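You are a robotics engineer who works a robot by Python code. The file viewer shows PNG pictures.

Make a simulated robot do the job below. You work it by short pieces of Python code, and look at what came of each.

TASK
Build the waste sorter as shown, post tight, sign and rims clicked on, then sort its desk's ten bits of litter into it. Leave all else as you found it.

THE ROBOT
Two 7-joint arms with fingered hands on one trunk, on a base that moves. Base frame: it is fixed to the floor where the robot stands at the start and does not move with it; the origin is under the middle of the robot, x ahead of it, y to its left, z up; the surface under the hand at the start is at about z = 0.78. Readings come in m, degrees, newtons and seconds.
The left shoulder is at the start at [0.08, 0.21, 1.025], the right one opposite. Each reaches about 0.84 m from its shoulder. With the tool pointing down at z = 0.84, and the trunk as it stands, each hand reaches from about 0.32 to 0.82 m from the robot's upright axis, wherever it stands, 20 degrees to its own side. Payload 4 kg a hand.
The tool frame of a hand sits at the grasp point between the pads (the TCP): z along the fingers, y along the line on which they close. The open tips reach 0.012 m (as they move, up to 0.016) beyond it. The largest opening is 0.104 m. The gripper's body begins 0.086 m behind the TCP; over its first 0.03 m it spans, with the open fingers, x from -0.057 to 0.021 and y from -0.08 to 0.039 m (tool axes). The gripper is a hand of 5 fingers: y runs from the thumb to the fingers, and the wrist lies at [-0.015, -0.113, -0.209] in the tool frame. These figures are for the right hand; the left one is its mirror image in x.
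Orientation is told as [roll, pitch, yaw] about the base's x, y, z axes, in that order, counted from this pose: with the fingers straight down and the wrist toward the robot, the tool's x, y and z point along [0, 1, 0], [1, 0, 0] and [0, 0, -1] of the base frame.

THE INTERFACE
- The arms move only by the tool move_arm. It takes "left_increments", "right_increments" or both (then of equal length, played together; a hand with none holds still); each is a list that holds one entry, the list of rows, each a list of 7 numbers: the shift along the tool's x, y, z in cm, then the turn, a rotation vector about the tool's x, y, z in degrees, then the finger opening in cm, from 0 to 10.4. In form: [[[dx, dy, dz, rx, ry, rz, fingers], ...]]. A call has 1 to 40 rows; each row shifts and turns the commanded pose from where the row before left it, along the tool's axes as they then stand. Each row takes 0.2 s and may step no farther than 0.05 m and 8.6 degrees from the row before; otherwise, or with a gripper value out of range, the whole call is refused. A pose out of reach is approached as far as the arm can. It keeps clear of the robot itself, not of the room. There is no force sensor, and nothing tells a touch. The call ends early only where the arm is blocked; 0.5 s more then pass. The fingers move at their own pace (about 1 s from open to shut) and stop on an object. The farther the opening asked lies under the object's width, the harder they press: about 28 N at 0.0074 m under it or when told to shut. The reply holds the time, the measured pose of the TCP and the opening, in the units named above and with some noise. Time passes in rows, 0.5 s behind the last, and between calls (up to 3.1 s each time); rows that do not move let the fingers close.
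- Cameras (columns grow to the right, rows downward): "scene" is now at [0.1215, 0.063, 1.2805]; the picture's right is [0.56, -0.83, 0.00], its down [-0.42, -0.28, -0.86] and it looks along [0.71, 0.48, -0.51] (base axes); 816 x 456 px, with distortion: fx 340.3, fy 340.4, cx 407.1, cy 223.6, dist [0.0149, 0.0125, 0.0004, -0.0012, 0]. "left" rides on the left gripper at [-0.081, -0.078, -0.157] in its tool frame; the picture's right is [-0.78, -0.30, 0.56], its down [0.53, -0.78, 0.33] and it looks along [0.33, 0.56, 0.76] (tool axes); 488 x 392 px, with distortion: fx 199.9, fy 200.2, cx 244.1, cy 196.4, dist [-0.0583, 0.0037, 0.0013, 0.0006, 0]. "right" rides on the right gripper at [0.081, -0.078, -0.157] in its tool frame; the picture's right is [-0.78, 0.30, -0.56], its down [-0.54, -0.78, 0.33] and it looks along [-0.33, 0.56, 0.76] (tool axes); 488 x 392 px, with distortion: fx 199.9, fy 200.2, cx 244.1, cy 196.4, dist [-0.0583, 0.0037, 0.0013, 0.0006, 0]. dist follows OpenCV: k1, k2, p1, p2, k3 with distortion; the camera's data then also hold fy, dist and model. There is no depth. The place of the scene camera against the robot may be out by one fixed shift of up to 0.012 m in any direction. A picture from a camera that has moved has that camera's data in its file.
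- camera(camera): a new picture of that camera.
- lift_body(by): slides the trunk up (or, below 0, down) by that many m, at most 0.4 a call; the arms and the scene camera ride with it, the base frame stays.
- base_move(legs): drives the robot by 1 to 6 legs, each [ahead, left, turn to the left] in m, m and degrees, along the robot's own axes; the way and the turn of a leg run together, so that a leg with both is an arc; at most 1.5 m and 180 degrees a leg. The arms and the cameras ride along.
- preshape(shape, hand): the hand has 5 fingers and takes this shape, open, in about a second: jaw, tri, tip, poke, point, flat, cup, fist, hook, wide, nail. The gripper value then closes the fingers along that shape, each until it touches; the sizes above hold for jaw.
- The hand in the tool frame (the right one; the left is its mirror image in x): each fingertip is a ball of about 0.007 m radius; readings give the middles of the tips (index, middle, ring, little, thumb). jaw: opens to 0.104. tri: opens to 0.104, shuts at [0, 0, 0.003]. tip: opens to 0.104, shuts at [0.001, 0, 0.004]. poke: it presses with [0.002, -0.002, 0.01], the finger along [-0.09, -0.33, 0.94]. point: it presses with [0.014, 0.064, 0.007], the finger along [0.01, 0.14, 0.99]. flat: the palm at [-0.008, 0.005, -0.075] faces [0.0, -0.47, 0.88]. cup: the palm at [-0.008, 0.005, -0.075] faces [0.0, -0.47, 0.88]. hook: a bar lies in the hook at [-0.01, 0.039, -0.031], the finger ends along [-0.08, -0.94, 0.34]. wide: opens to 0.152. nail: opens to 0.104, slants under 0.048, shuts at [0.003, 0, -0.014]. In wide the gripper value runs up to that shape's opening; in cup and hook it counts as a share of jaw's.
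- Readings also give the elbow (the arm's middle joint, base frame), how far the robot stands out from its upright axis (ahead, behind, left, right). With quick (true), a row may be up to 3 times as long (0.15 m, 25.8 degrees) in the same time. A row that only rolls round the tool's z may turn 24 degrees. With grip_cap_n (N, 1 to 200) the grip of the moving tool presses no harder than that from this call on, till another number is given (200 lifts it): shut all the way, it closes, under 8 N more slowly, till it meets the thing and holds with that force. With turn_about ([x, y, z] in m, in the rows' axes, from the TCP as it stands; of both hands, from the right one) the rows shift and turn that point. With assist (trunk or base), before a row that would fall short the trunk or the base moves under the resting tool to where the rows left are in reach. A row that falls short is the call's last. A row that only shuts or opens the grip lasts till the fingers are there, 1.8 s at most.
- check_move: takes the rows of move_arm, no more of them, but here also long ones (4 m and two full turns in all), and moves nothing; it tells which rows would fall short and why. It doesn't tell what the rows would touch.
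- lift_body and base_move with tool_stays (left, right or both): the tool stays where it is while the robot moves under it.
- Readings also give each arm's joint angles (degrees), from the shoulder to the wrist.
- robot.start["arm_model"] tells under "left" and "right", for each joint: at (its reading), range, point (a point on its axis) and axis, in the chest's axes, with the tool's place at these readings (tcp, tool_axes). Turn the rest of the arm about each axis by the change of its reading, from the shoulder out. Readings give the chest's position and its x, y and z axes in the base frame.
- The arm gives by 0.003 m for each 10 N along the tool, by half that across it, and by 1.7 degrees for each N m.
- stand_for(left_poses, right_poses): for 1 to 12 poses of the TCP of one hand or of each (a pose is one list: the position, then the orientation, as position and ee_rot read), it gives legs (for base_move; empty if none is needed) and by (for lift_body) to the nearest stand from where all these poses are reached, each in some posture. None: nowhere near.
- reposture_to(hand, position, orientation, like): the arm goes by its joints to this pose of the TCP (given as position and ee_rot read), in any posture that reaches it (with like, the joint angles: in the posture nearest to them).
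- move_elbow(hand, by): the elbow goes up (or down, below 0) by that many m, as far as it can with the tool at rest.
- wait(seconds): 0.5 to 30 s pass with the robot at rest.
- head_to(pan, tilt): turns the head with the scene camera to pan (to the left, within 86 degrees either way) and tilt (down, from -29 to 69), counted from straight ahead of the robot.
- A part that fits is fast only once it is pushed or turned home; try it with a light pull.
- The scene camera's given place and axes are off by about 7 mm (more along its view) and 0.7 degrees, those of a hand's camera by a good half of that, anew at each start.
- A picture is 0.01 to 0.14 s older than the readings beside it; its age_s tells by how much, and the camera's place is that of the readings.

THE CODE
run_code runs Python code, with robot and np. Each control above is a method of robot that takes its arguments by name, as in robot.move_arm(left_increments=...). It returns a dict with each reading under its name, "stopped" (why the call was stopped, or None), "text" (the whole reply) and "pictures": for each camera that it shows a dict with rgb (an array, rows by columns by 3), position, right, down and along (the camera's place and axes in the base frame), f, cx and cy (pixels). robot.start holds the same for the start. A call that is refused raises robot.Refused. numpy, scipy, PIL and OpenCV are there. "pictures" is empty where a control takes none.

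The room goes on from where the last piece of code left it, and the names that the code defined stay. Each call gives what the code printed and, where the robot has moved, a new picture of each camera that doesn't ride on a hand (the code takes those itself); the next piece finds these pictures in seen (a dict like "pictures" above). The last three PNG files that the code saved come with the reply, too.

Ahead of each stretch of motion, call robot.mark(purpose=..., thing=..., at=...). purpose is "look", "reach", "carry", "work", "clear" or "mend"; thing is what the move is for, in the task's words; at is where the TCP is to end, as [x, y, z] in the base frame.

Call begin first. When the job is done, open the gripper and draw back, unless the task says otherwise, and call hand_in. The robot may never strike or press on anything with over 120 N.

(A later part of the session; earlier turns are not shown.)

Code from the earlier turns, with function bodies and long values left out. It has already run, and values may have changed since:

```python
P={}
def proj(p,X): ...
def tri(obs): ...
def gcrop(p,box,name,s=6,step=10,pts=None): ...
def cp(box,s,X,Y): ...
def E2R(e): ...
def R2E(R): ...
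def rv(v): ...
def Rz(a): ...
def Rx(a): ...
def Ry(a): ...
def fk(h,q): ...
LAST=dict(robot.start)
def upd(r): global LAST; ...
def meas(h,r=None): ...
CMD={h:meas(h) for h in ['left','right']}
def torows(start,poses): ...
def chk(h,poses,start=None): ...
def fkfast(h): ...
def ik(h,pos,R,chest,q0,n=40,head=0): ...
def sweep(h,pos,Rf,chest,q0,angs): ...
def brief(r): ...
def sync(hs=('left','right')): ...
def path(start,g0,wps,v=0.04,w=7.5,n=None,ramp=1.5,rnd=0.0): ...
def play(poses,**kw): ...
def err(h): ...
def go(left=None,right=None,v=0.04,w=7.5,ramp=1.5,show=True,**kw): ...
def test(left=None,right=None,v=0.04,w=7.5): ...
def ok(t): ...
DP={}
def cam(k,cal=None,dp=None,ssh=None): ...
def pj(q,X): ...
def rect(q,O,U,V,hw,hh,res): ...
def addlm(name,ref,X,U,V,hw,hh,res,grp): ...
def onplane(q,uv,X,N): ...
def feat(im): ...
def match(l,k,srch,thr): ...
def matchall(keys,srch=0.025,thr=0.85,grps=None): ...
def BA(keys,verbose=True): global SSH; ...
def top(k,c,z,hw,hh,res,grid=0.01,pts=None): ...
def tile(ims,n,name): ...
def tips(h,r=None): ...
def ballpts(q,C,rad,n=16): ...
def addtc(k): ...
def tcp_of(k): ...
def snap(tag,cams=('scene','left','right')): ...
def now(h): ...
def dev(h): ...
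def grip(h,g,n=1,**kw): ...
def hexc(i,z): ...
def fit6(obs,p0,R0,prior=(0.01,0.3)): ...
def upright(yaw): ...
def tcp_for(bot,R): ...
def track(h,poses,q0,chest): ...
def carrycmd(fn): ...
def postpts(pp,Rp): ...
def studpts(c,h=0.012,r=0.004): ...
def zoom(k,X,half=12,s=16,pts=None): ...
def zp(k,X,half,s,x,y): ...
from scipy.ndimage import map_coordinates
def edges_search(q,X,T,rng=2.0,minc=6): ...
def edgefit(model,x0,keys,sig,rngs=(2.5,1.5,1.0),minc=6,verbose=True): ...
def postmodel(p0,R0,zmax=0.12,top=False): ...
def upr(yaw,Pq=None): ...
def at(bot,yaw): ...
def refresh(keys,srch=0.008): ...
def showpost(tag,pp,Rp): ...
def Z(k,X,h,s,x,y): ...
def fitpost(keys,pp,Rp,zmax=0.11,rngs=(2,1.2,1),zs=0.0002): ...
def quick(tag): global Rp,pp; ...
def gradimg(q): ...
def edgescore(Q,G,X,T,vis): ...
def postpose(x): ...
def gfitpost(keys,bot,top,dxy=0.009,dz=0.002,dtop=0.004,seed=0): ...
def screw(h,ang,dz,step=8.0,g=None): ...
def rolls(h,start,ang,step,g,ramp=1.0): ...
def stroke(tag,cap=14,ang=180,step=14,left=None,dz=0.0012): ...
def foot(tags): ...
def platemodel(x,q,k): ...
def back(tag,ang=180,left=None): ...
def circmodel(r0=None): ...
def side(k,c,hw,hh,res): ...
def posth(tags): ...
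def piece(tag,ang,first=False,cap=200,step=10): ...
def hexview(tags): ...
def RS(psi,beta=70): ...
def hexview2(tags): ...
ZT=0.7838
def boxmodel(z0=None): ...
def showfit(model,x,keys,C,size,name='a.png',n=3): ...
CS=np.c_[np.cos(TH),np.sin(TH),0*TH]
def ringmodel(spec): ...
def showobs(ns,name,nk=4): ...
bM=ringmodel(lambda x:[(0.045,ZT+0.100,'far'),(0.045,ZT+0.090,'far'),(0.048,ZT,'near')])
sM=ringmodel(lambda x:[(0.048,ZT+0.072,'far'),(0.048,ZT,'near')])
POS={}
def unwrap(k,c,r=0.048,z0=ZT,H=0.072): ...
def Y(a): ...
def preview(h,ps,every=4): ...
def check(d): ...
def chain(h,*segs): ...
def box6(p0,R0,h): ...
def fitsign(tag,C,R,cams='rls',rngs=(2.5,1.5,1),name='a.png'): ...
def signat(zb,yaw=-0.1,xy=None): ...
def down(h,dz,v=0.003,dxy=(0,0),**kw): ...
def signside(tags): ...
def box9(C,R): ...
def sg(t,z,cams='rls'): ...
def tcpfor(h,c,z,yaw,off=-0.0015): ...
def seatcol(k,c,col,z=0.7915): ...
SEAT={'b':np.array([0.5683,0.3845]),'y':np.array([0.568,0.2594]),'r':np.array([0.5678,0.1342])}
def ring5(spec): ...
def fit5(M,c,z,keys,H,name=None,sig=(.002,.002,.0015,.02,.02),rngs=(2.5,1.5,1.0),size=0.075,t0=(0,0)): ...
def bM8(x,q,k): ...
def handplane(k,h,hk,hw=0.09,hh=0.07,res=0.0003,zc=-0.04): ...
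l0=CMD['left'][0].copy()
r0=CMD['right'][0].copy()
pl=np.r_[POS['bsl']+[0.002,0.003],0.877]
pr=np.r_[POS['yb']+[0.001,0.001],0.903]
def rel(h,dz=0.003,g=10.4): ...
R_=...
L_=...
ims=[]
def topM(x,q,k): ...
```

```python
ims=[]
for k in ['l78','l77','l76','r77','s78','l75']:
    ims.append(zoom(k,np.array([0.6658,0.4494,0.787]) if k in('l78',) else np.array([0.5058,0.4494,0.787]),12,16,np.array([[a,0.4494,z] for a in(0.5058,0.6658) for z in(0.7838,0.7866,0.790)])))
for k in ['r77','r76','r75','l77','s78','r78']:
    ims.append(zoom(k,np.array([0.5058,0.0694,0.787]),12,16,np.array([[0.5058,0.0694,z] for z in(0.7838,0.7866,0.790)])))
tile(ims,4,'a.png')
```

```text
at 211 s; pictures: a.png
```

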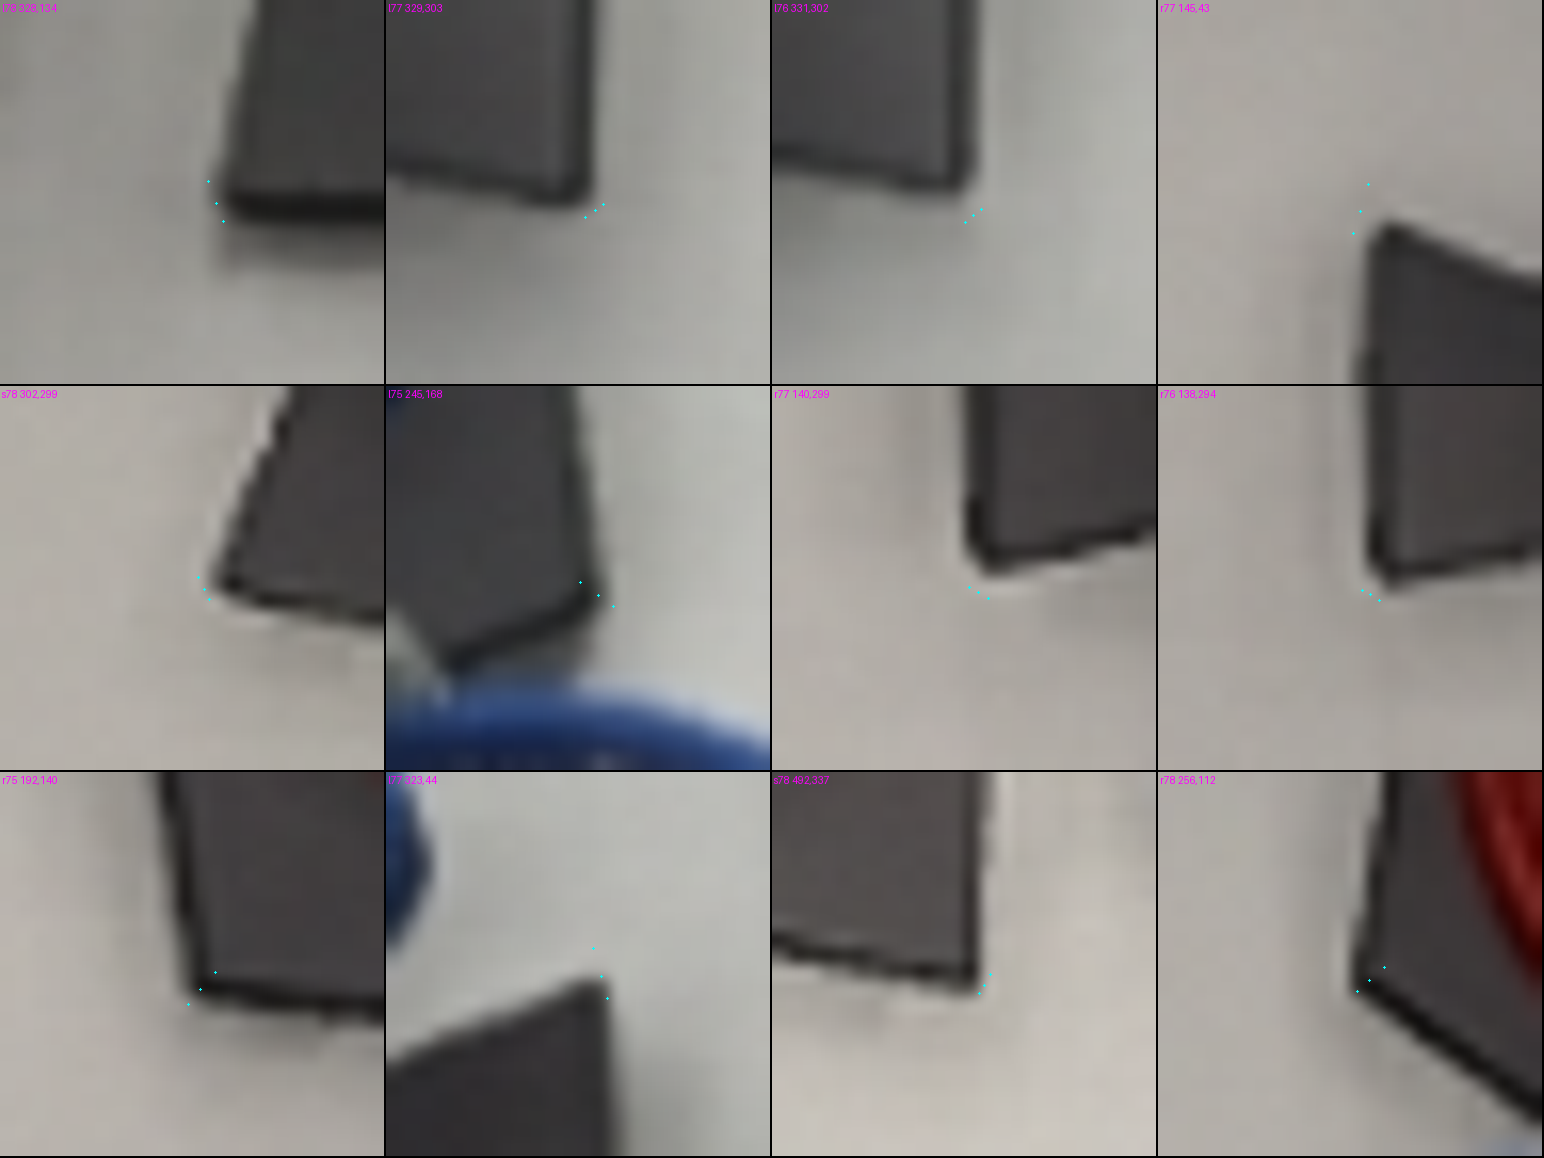

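```python
import matplotlib
```

```text
Traceback (most recent call last):
  File "code126", line 1, in <module>
    import matplotlib
ModuleNotFoundError: No module named 'matplotlib'
at 211 s; pictures: none, as the robot has not moved
```

```python
def prof(k,c,r,z0,z1,span=25):
    q=cam(k);d=(q['position'][:2]-c);a0=np.arctan2(d[1],d[0]);zz=np.arange(z0,z1,0.0002);im=q['rgb'].astype(np.float32).sum(2)/3;out=[]
    for a in a0+np.radians(np.linspace(-span,span,21)):
        uv=pj(q,np.c_[np.full(len(zz),c[0]+r*np.cos(a)),np.full(len(zz),c[1]+r*np.sin(a)),zz]);out.append(map_coordinates(im,[uv[:,1],uv[:,0]],order=3,mode='nearest'))
    v=np.mean(out,0);g=np.gradient(v);el=np.degrees(np.arctan2(q['position'][2]-(z0+z1)/2,np.linalg.norm(d)-r))
    ex=[(round(zz[i],4),round(g[i]*5,1)) for i in range(1,len(g)-1) if abs(g[i])>0.3 and abs(g[i])>=abs(g[i-1]) and abs(g[i])>abs(g[i+1])]
    print(k,'az',round(np.degrees(a0)),'el',round(el),[(float(a),float(b)) for a,b in ex])
print('blue seated');[prof(k,SEAT['b'],0.048,0.778,0.806) for k in ['l78','r77','s78','r78']]
print('blue empty');[prof(k,SEAT['b'],0.048,0.778,0.806) for k in ['r74','s74']]
print('red seated');[prof(k,SEAT['r'],0.048,0.778,0.806) for k in ['l77','r78','s78']]
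print('red empty');[prof(k,SEAT['r'],0.048,0.778,0.806) for k in ['l75','r75','s74']]
print('hover');prof('r76',np.array([0.5683,0.3835]),0.048,0.78,0.815);prof('l76',np.array([0.5673,0.1332]),0.048,0.78,0.815)
print('on table');prof('s74',POS['bb'],0.048,0.778,0.80);prof('l74',POS['bb'],0.048,0.778,0.80);prof('r74',POS['rb'],0.048,0.778,0.80);prof('l75',POS['rb'],0.048,0.778,0.80)
print('top');[prof(k,SEAT['b'],0.0447,0.872,0.905) for k in ['l78','r77','s78']];[prof(k,SEAT['r'],0.0447,0.872,0.905) for k in ['l77','r78','s78']];prof('s73',POS['bb'],0.0447,0.866,0.90);prof('s73',POS['rb'],0.0447,0.866,0.90)
```

```text
blue seated
l78 az 83 el 55 [(0.784, 11.199999809265137), (0.7912, -12.5), (0.7944, 13.800000190734863), (0.7994, -4.300000190734863), (0.8014, 2.5999999046325684)]
r77 az -112 el 44 [(0.7826, -9.800000190734863), (0.7882, 18.299999237060547), (0.7932, -19.700000762939453), (0.7976, 16.299999237060547), (0.8014, -6.900000095367432)]
s78 az -150 el 63 [(0.7816, 10.800000190734863), (0.7908, -10.5), (0.7976, 9.399999618530273), (0.8036, -3.799999952316284)]
r78 az -109 el 21 [(0.7794, 5.800000190734863), (0.7844, -11.399999618530273), (0.7902, 7.400000095367432), (0.794, -4.599999904632568), (0.7976, 5.400000095367432)]
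blue empty
r74 az -113 el 30 [(0.781, 1.7000000476837158), (0.7846, -8.5), (0.7902, 18.200000762939453), (0.7938, -10.100000381469727)]
s74 az -150 el 63 [(0.7814, 12.5), (0.7912, -7.5)]
red seated
l77 az 111 el 45 [(0.782, -8.5), (0.7874, 14.0), (0.7926, -15.100000381469727), (0.7964, 12.899999618530273), (0.8004, -4.400000095367432)]
r78 az -119 el 30 [(0.7844, -9.699999809265137), (0.7894, 13.0), (0.7932, -10.5), (0.7966, 7.400000095367432), (0.7998, -2.5)]
s78 az 169 el 66 [(0.7796, 13.899999618530273), (0.7902, -14.100000381469727), (0.797, 11.5), (0.804, -4.800000190734863)]
red empty
l75 az 111 el 27 [(0.7794, -8.899999618530273), (0.7852, -10.300000190734863), (0.79, 20.899999618530273), (0.7944, -8.5)]
r75 az -132 el 45 [(0.7828, -10.699999809265137), (0.7882, 21.5), (0.7934, -11.300000190734863)]
s74 az 169 el 66 [(0.7794, 15.5), (0.791, -5.400000095367432)]
hover
r76 az -112 el 45 [(0.7824, -7.900000095367432), (0.788, 14.600000381469727), (0.7936, -19.600000381469727), (0.7998, 10.699999809265137), (0.8078, 10.600000381469727), (0.8116, -7.099999904632568)]
l76 az 111 el 46 [(0.7818, -8.0), (0.787, 12.800000190734863), (0.793, -15.600000381469727), (0.8006, 7.5), (0.809, 8.199999809265137), (0.8128, -3.700000047683716)]
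on table
s74 az -123 el 59 [(0.7806, -24.399999618530273), (0.7864, 6.099999904632568), (0.7954, -2.4000000953674316)]
l74 az 154 el 77 [(0.7858, 3.0999999046325684)]
r74 az -172 el 76 [(0.7836, -11.600000381469727), (0.7918, 3.700000047683716)]
l75 az 99 el 21 [(0.7802, -33.70000076293945), (0.7874, 6.400000095367432)]
top
l78 az 83 el 40 [(0.876, 3.4000000953674316), (0.8776, -7.599999904632568), (0.8788, 3.5999999046325684), (0.8826, 3.9000000953674316), (0.8914, 35.29999923706055), (0.8932, -27.200000762939453), (0.8944, -10.5), (0.8954, 3.5), (0.8962, -6.400000095367432), (0.8972, -1.7000000476837158), (0.898, 7.5), (0.8996, -13.600000381469727), (0.9012, 2.5999999046325684), (0.902, -3.200000047683716), (0.9034, 3.5999999046325684), (0.9044, -4.699999809265137)]
r77 az -112 el 30 [(0.874, 3.9000000953674316), (0.8804, -2.700000047683716), (0.8822, 9.0), (0.8844, -6.0), (0.8912, -1.899999976158142), (0.8934, 18.799999237060547), (0.8956, -5.5), (0.8968, -5.099999904632568), (0.8986, 6.199999809265137), (0.9006, -3.799999952316284), (0.902, 2.5), (0.9042, -6.5)]
s78 az -150 el 58 [(0.8842, -3.200000047683716), (0.893, 5.599999904632568), (0.8978, -3.9000000953674316)]
l77 az 111 el 30 [(0.874, 3.200000047683716), (0.876, -5.5), (0.8776, 2.299999952316284), (0.8804, 4.400000095367432), (0.8842, -18.899999618530273), (0.8926, 16.100000381469727), (0.8944, -9.800000190734863), (0.8964, 13.600000381469727), (0.8996, 8.399999618530273), (0.9036, -3.4000000953674316)]
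r78 az -119 el 20 [(0.8738, 3.0), (0.8804, 4.599999904632568), (0.8834, -5.300000190734863), (0.892, 13.0), (0.895, -4.900000095367432), (0.897, 2.200000047683716), (0.9024, 5.599999904632568), (0.9046, -4.300000190734863)]
s78 az 169 el 62 [(0.8848, -3.4000000953674316), (0.893, 8.800000190734863), (0.898, -5.400000095367432)]
s73 az -123 el 55 [(0.8838, 4.900000095367432), (0.8878, -8.699999809265137)]
s73 az 132 el 60 [(0.8764, -3.0), (0.8852, 12.0), (0.8894, -11.300000190734863)]
at 211 s; pictures: none, as the robot has not moved
```

```python
pl=CMD['left'][0]+[0.0002,0.0,-0.0235];pr=CMD['right'][0]+[-0.0013,-0.002,-0.0245]
robot.mark(purpose='reach',thing='yellow basket and blue sleeve',at=list(pr))
L_=chain('left',([(pl,None)],dict(v=0.012)),0.0);R_=chain('right',([(pr,None)],dict(v=0.012)),0.0)
print(len(L_),len(R_))
r=play({'left':L_,'right':R_},grip_cap_n=14);brief(r);print(r['left_fingertips'],r['right_fingertips'])
snap('79');refresh(['s79','l79','r79']);print(dev('left'),dev('right'))
tile([P['l79']['rgb'],P['r79']['rgb']],2,'a.png')
r0=CMD['right'][0].copy()
pr=np.r_[SEAT['y']+[0.0,0.0],r0[2]+0.02]
WR=[(r0+[0.0,0.004,0.03],None),(np.array([0.435,-0.12,r0[2]+0.062]),Y(80)),(np.array([0.445,0.10,r0[2]+0.062]),Y(84)),(np.array([0.475,0.215,r0[2]+0.05]),Y(88)),(pr+[-0.02,-0.003,0.014],Y(90)),(pr,Y(90))]
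R_=path(CMD['right'],0.0,WR,v=0.04);print(check({'right':R_}));preview('right',R_,2)
for x in R_: print(np.round(x[0],3),'red',round(np.linalg.norm(x[0][:2]-SEAT['r'])-0.048-0.054,3),'ysl',round(np.linalg.norm(x[0][:2]-POS['ysl'])-0.096,3))
```

```text
5 5
t 213.2 stopped None | base [0.122, 0.1818, -0.4] chest z 1.2074
  left [0.704, 0.5906, 0.8541] [0.4, 0.2, -48.2] open 0.0877 tri q [55.2, 63.1, -62.9, 44.9, -93.0, 72.9, 109.8] elb [0.3451, 0.6188, 1.0638]
  right [0.4178, -0.2498, 0.8805] [0.1, 0.2, 79.9] open 0.0893 tri q [103.6, 67.4, -90.3, 86.1, 104.1, -92.9, -96.8] elb [0.1201, -0.2928, 1.0883]
  * left joints allow a turn about the tool's z of [30.0, -40.0]
  * right joints allow a turn about the tool's z of [40.0, -110.0]
[[-0.0087, 0.0515, 0.0045], [0.0094, 0.0535, 0.0043], [0.0255, -0.0076, -0.0582], [0.0367, -0.0085, -0.0639], [0.0018, -0.0508, 0.0022]] [[0.0068, 0.0532, 0.0056], [-0.0089, 0.0477, 0.0039], [-0.025, -0.0069, -0.0565], [-0.0359, -0.0084, -0.0618], [0.0002, -0.0543, 0.003]]
s79 24 [-0.   0.1 -0.1] [-0.  0. -0.] | l79 3 [0.6 0.2 0.4] [-0.01 -0.02  0.03] | r79 16 [0.3 0.5 0.1] [-0.   -0.   -0.01] | 
(array([-1.6, -3.1, -0.1]), array([ 0.15, -0.24, -0.14])) (array([-0.1, -1.9,  1.4]), array([-0.01,  0.18, -0.14]))
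17 every row is in reach
True
  r [ 0.418 -0.248  0.892] [104.  68. -90.  88. 105. -94. -95.] 0.0 elb [ 0.12 -0.3   1.1 ] wr [ 0.41 -0.36  1.1 ]
  r [ 0.426 -0.191  0.933] [103.  70. -87. 100. 108. -92. -82.] 0.0 elb [ 0.12 -0.3   1.1 ] wr [ 0.42 -0.31  1.14]
  r [ 0.435 -0.113  0.941] [ 99.  69. -89. 112. 105. -85. -68.] 0.0 elb [ 0.14 -0.3   1.1 ] wr [ 0.43 -0.23  1.15]
  r [ 0.439 -0.035  0.941] [ 90.  67. -92. 120.  99. -77. -54.] 0.0 elb [ 0.19 -0.31  1.09] wr [ 0.44 -0.15  1.15]
  r [0.442 0.044 0.941] [ 75.  66. -93. 124.  90. -71. -37.] 0.0 elb [ 0.26 -0.3   1.09] wr [ 0.44 -0.07  1.15]
  r [0.448 0.122 0.94 ] [ 55.  65. -92. 122.  81. -67. -21.] 0.0 elb [ 0.35 -0.27  1.08] wr [0.45 0.01 1.15]
  r [0.466 0.198 0.932] [ 36.  65. -89. 112.  75. -64. -14.] 0.0 elb [ 0.42 -0.2   1.08] wr [0.48 0.08 1.14]
  r [0.523 0.248 0.919] [ 22.  66. -85.  95.  80. -62. -22.] 0.0 elb [ 0.45 -0.15  1.09] wr [0.54 0.13 1.13]
  r [0.568 0.259 0.899] [ 17.  66. -83.  82.  84. -61. -32.] 0.0 elb [ 0.46 -0.13  1.08] wr [0.58 0.15 1.11]
  r [0.568 0.259 0.899] [ 17.  66. -83.  82.  84. -61. -32.] 0.0 elb [ 0.46 -0.13  1.08] wr [0.58 0.15 1.11]
[ 0.418 -0.248  0.892] red 0.309 ysl 0.494
[ 0.42  -0.228  0.922] red 0.289 ysl 0.474
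[ 0.426 -0.191  0.933] red 0.253 ysl 0.437
[ 0.432 -0.152  0.939] red 0.215 ysl 0.4
[ 0.435 -0.113  0.941] red 0.179 ysl 0.361
[ 0.438 -0.074  0.941] red 0.144 ysl 0.322
[ 0.439 -0.035  0.941] red 0.11 ysl 0.283
[0.44  0.005 0.941] red 0.08 ysl 0.245
[0.442 0.044 0.941] red 0.053 ysl 0.206
[0.444 0.083 0.941] red 0.032 ysl 0.168
[0.448 0.122 0.94 ] red 0.019 ysl 0.131
[0.455 0.161 0.937] red 0.014 ysl 0.097
[0.466 0.198 0.932] red 0.018 ysl 0.068
[0.489 0.229 0.925] red 0.021 ysl 0.055
[0.523 0.248 0.919] red 0.021 ysl 0.068
[0.558 0.258 0.907] red 0.022 ysl 0.093
[0.568 0.259 0.899] red 0.023 ysl 0.102
at 213 s; pictures: scene, a.png
```

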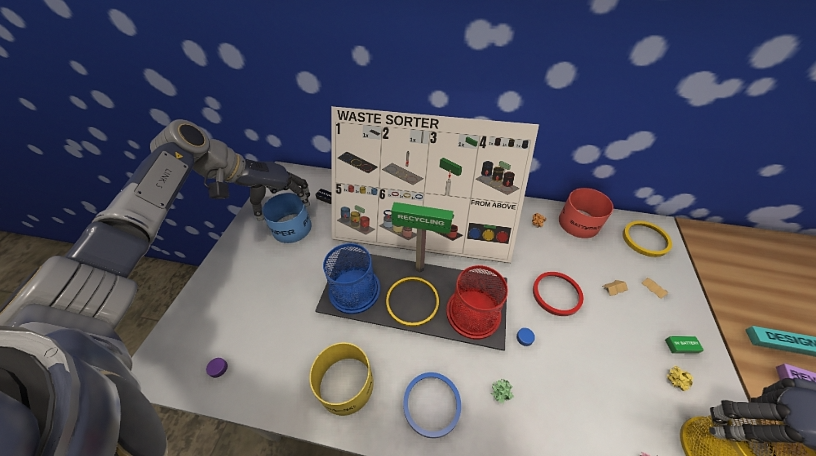

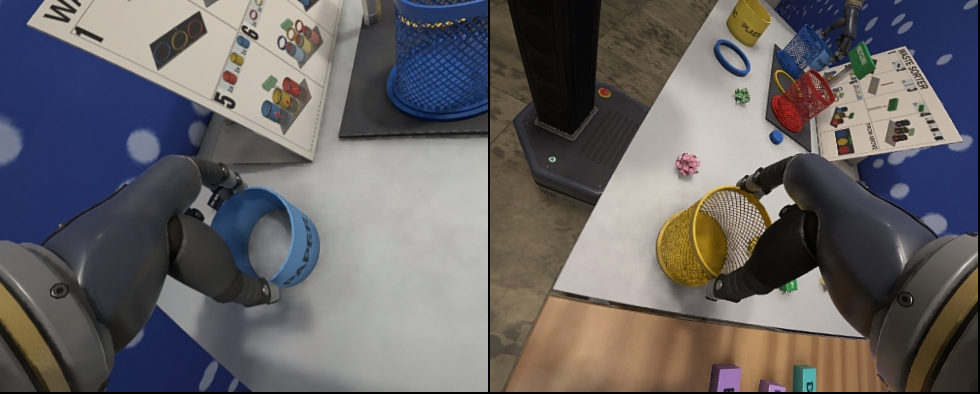

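```python
x=robot.camera(camera='right');print({k:x[k] for k in x if 'fingertips' in k or 'opening' in k or k=='t'})
snap('80');refresh(['s80','l80','r80'])
bM5=ring5([(0.0447,0.1007,'far'),(0.0432,0.0907,'far'),(0.0447,0.0907,'near'),(0.048,0,'near')])
xy,i1=fit5(bM5,POS['yb'],ZT,['s80','r80'],0.1,sig=(.002,.002,.0005,.02,.02))
sM5=ring5([(0.048,0.072,'far'),(0.048,0,'near')])
xs,i2=fit5(sM5,POS['bsl'],ZT,['s80','l80'],0.072,sig=(.002,.002,.0005,.02,.02))
p,R=tcp_of('r80');print('basket top in tool',R.T@(np.r_[xy[:2]+0.1*xy[3:],0.8845]-p-DP['r80'][:3]))
p,R=tcp_of('l80');print('sleeve top in tool',R.T@(np.r_[xs[:2]+0.072*xs[3:],0.8558]-p-DP['l80'][:3]))
tile(i1+i2,2,'a.png')
```

```text
{}
s80 24 [-0.   0.1 -0.1] [-0.  0. -0.] | l80 3 [0.6 0.2 0.4] [-0.01 -0.02  0.03] | r80 16 [0.3 0.5 0.2] [-0.   -0.   -0.01] | 
fit [ 0.417  -0.251   0.7829  0.0133 -0.0032] sd [0.0002 0.0002 0.0001 0.0021 0.0022] {'s80': (37, 0.29), 'r80': (55, 0.21)}
  foot [ 0.417  -0.251   0.7829] top [ 0.4184 -0.2513] tilt deg [ 0.76 -0.18]
fit [ 0.7071  0.5911  0.7828 -0.0318 -0.0084] sd [0.0001 0.0002 0.0003 0.0098 0.0082] {'s80': (45, 0.12), 'l80': (23, 0.12)}
  foot [0.7071 0.5911 0.7828] top [0.7048 0.5905] tilt deg [-1.82 -0.48]
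basket top in tool [-0.0005 -0.0007 -0.0045]
sleeve top in tool [ 0.0002  0.0007 -0.002 ]
at 213 s; pictures: a.png
```

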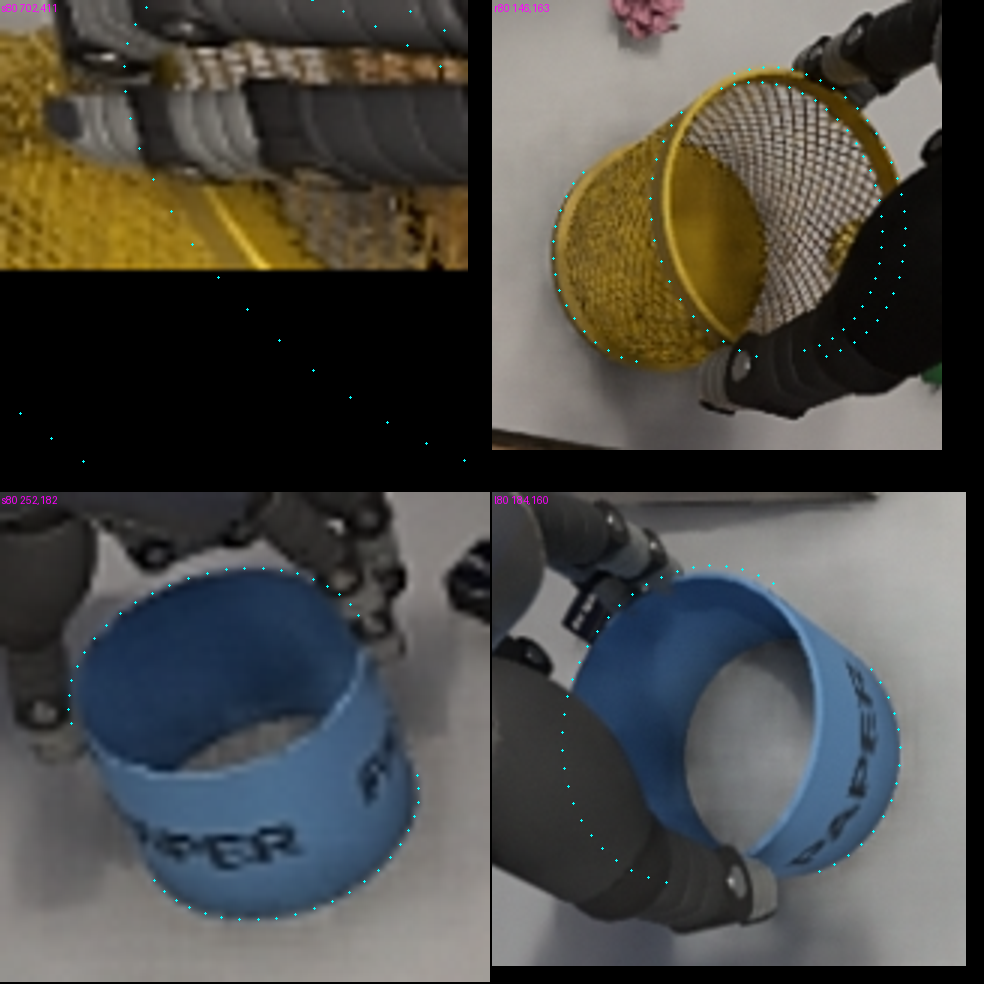

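```python
WR=[(r0+[0.0,0.004,0.03],None),(np.array([0.43,-0.12,r0[2]+0.062]),Y(80)),(np.array([0.437,0.10,r0[2]+0.062]),Y(84)),(np.array([0.468,0.218,r0[2]+0.05]),Y(88)),(pr+[-0.022,-0.002,0.014],Y(90)),(pr,Y(90))]
R_=path(CMD['right'],0.0,WR,v=0.04,ramp=2)
if check({'right':R_}):
    robot.mark(purpose='carry',thing='yellow basket',at=list(pr))
    r=play({'right':R_});brief(r);print(r['left_fingertips'],r['right_fingertips'])
    snap('81');refresh(['s81','l81','r81']);print(dev('left'),dev('right'))
    xy,i1=fit5(bM5,SEAT['y'],0.804,['s81','r81'],0.1)
    print(xy[:2]-SEAT['y'])
    tile(i1+[P['l81']['rgb'],P['r81']['rgb']],2,'a.png')
```

```text
18 every row is in reach
t 218.0 stopped None | base [0.122, 0.1818, -0.4] chest z 1.206
  left [0.7039, 0.5911, 0.854] [0.3, 0.2, -48.2] open 0.0875 tri q [55.4, 63.2, -63.0, 45.3, -93.0, 73.0, 110.1] elb [0.3433, 0.6194, 1.0623]
  right [0.5698, 0.2574, 0.8999] [-0.1, 0.1, 89.8] open 0.0888 tri q [17.4, 66.0, -82.4, 82.8, 83.3, -61.4, -31.3] elb [0.4594, -0.1292, 1.0817]
  * right joints allow a turn about the tool's z of [200.0, -130.0]
[[-0.0094, 0.0512, 0.0039], [0.0094, 0.0535, 0.0043], [0.025, -0.0037, -0.0656], [0.0366, -0.0064, -0.0705], [-0.0001, -0.0498, 0.0023]] [[0.0086, 0.0503, 0.0037], [-0.0089, 0.0477, 0.0039], [-0.025, -0.0044, -0.0649], [-0.0371, -0.0053, -0.0713], [-0.0006, -0.0497, 0.0039]]
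s81 21 [ 0.   0.  -0.1] [-0.  0. -0.] | l81 3 [ 1.2  0.6 -0.2] [ 0.03 -0.03  0.08] | r81 3 [ 0.1 -0.   0. ] [ 0.01 -0.   -0.03] | 
(array([-2. , -1.8,  1.2]), array([ 0.19, -0.17, -0.26])) (array([ 0.5, -2. ,  1.6]), array([-0.18,  0.02, -0.23]))
fit [0.565  0.2572 0.8047 0.0338 0.0384] sd [0.0002 0.0001 0.0003 0.0021 0.0022] {'s81': (72, 0.27), 'r81': (55, 0.37)}
  foot [0.565  0.2572 0.8047] top [0.5683 0.261 ] tilt deg [1.93 2.2 ]
[-0.003  -0.0022]
at 218 s; pictures: scene, a.png
```

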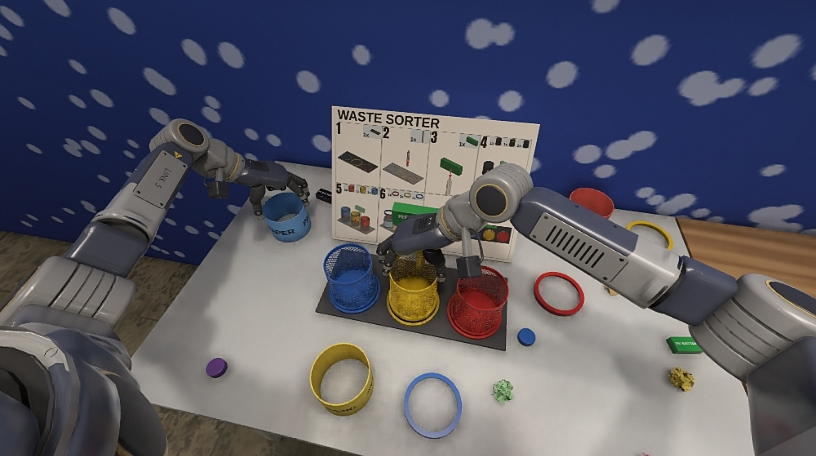

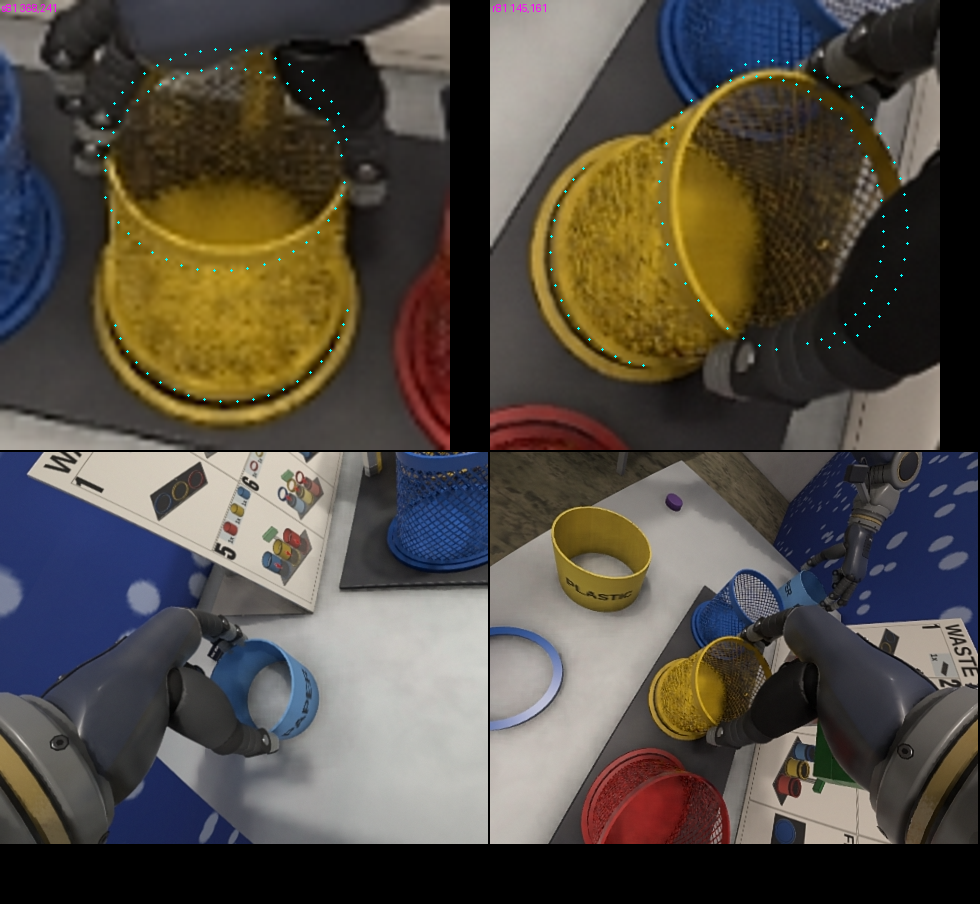

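```python
def fixz(r,z,w): return ringmodel(lambda x:[(r,z,w)])
for k in ['s81','r81']:
    a=edgefit(fixz(0.048,0.8036,'near'),[0.566,0.258],[k],[.002,.002],rngs=(1.5,1,1),verbose=False)
    b=edgefit(fixz(0.054,0.788 if k[0]=='r' else 0.792,'near'),SEAT['y'],[k],[.002,.002],rngs=(1.5,1,1),verbose=False)
    c=edgefit(fixz(0.0447,0.9043,'far'),[0.569,0.258],[k],[.002,.002],rngs=(2,1,1),verbose=False)
    print(k,'foot',a,'ring',b,'top',c)
pts=lambda c,r,z:np.r_[c,z]+CS*r
ims=[top(k,SEAT['y'],0.8036,0.062,0.062,0.0002,pts=pts([0.566,0.258],0.048,0)) for k in ['s81','r81']]+[top(k,SEAT['y'],0.9043,0.062,0.062,0.0002,pts=pts([0.569,0.258],0.0447,0)) for k in ['s81','r81']]
tile(ims,2,'a.png')
```

```text
s81 foot [0.5647 0.2568] ring [0.5687 0.2595] top [0.5702 0.2555]
r81 foot [0.5659 0.257 ] ring [0.5676 0.2587] top [0.5693 0.2578]
at 218 s; pictures: a.png
```

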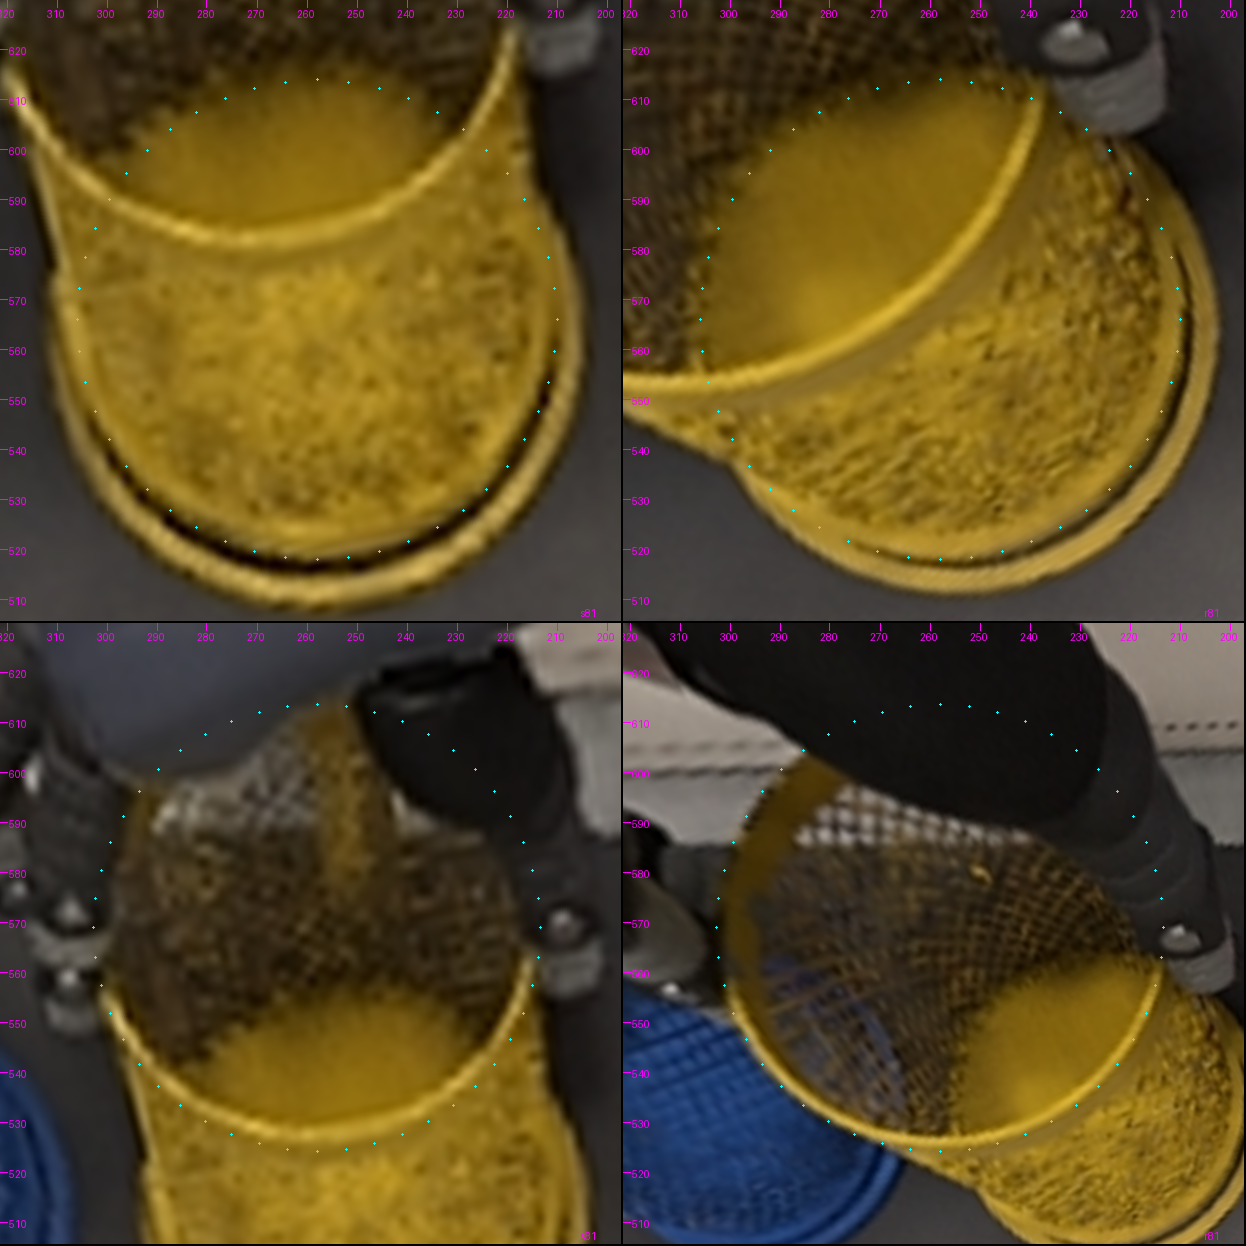

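```python
p,R=CMD['right'];R2=Ry(-2.3)@R;p2=p+[-0.0016,0.002,0]
robot.mark(purpose='carry',thing='yellow basket',at=list(p2-[0,0,0.0156]))
go(right=[(p2-[0,0,0.004],R2),(p2-[0,0,0.0156],R2)],v=0.005,ramp=1)
snap('82');refresh(['s82','r82']);print(dev('right'),now('right')[0],LAST['chest axes'][0])
print('top');prof('s81',np.array([0.570,0.2575]),0.0447,0.885,0.92);prof('s82',SEAT['y'],0.0447,0.872,0.905);prof('s82',SEAT['b'],0.0447,0.872,0.905)
print('flange');prof('s82',SEAT['y'],0.048,0.778,0.806);prof('s82',SEAT['b'],0.048,0.778,0.806)
tile([top(k,SEAT['y'],z,0.062,0.062,0.0002,pts=pts(SEAT['y'],r,0)) for z,r in[(0.794,0.048),(0.8925,0.0447)] for k in ['s82','r82']],2,'a.png')
```

```text
t 219.2 stopped None rows 5 chest [0.1285, 0.183, 1.2049]
  right [0.5663, 0.2608, 0.8868] [-2.3, 0.2, 89.8] open 0.0879 err mm [-0.1 -0.6  3.9] deg [-0.2  0.  -0.2] q [ 18.  66. -85.  84.  80. -58. -30.] elb [0.4594, -0.1312, 1.0799]
  * right joints allow a turn about the tool's z of [190.0, -140.0]
s82 20 [ 0.1  0.1 -0.1] [-0. -0. -0.] | r82 4 [-0.6  0.8 -0.4] [0.05 0.04 0.08] | 
(array([ 2. , -1.9,  5.2]), array([-0.19,  0.04, -0.35])) [0.5684 0.2595 0.8881] [1.0, -0.0042, -0.0025]
top
s81 az -170 el 61 [(0.8918, 1.600000023841858), (0.8978, -3.5), (0.9064, 11.199999809265137), (0.9118, -13.800000190734863), (0.9166, 2.700000047683716)]
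s82 az -169 el 62 [(0.8838, -2.5), (0.8924, 14.0), (0.8976, -14.100000381469727), (0.9032, 1.899999976158142)]
s82 az -150 el 58 [(0.8838, -2.4000000953674316), (0.8928, 6.900000095367432), (0.8974, -4.800000190734863)]
flange
s82 az -169 el 66 [(0.7794, 19.600000381469727), (0.79, -16.600000381469727), (0.7974, 14.800000190734863), (0.8042, -6.800000190734863)]
s82 az -150 el 63 [(0.7816, 10.899999618530273), (0.7912, -11.600000381469727), (0.7974, 10.899999618530273), (0.8034, -5.0)]
at 219 s; pictures: scene, a.png
```

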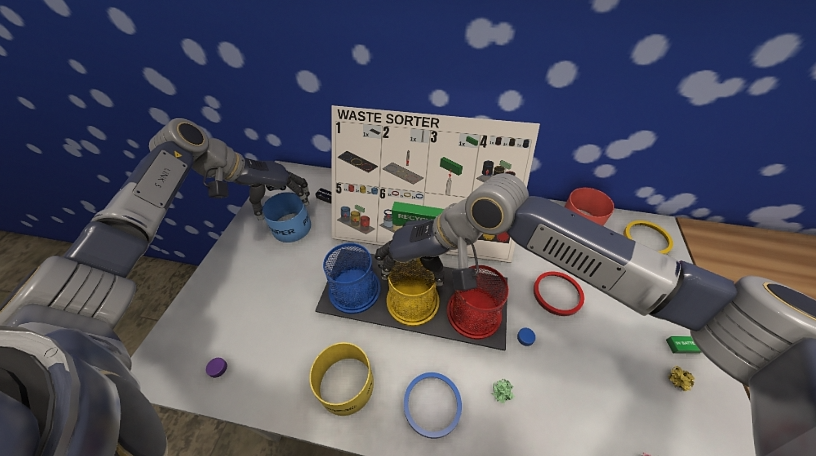

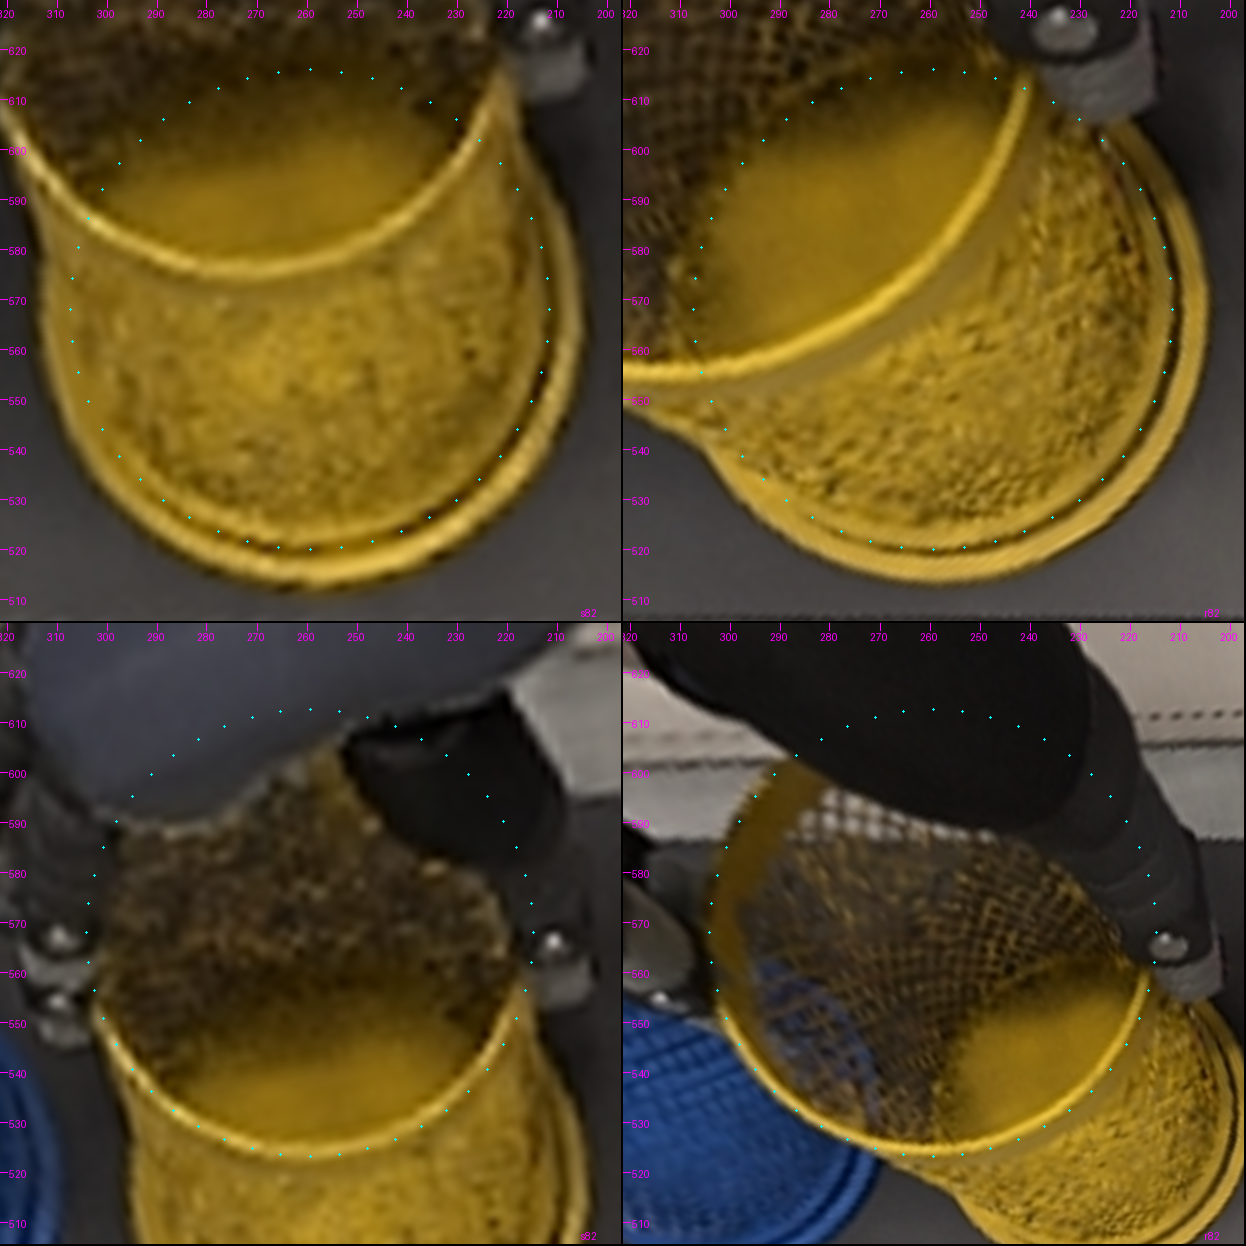

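```python
robot.mark(purpose='work',thing='yellow basket',at=list(CMD['right'][0]-[0,0,0.004]))
down('right',0.009,v=0.003,grip_cap_n=22)
snap('83');refresh(['s83','r83']);print(LAST['chest axes'][0],LAST['chest position'])
print('top');prof('s83',SEAT['y'],0.0447,0.872,0.905);prof('s83',SEAT['b'],0.0447,0.872,0.905)
print('flange');prof('s83',SEAT['y'],0.048,0.778,0.806);prof('s83',SEAT['b'],0.048,0.778,0.806)
tile([top(k,SEAT['y'],z,0.062,0.062,0.0002,pts=pts(SEAT['y'],r,0)) for z,r in[(0.794,0.048),(0.8925,0.0447)] for k in ['s83','r83']],2,'a.png')
```

```text
t 220.2 None tcp [0.5666 0.2626 0.8864] dev (array([ 0.2,  1.2, 12.5]), array([ 0.47, -0.24, -0.3 ])) open 0.0859 [[0.0076, 0.048, 0.0062], [-0.0089, 0.0475, 0.0033], [0.0002, -0.0501, 0.0034]]
s83 21 [ 0.1  0.2 -0.1] [-0.  0. -0.] | r83 4 [ 0.6  0.1 -0.2] [-0.04  0.03 -0.08] | 
[1.0, -0.0042, -0.0008] [0.1278, 0.1809, 1.2056]
top
s83 az -169 el 62 [(0.881, 1.7000000476837158), (0.886, -4.599999904632568), (0.8924, 12.0), (0.8978, -13.699999809265137), (0.9028, 2.4000000953674316)]
s83 az -150 el 58 [(0.8852, -2.200000047683716), (0.8924, 5.300000190734863), (0.8974, -3.5999999046325684)]
flange
s83 az -169 el 66 [(0.7796, 16.700000762939453), (0.79, -17.799999237060547), (0.7968, 14.199999809265137), (0.8038, -5.300000190734863)]
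s83 az -150 el 63 [(0.782, 11.600000381469727), (0.7908, -12.199999809265137), (0.797, 9.399999618530273), (0.8034, -3.9000000953674316)]
at 220 s; pictures: scene, a.png
```

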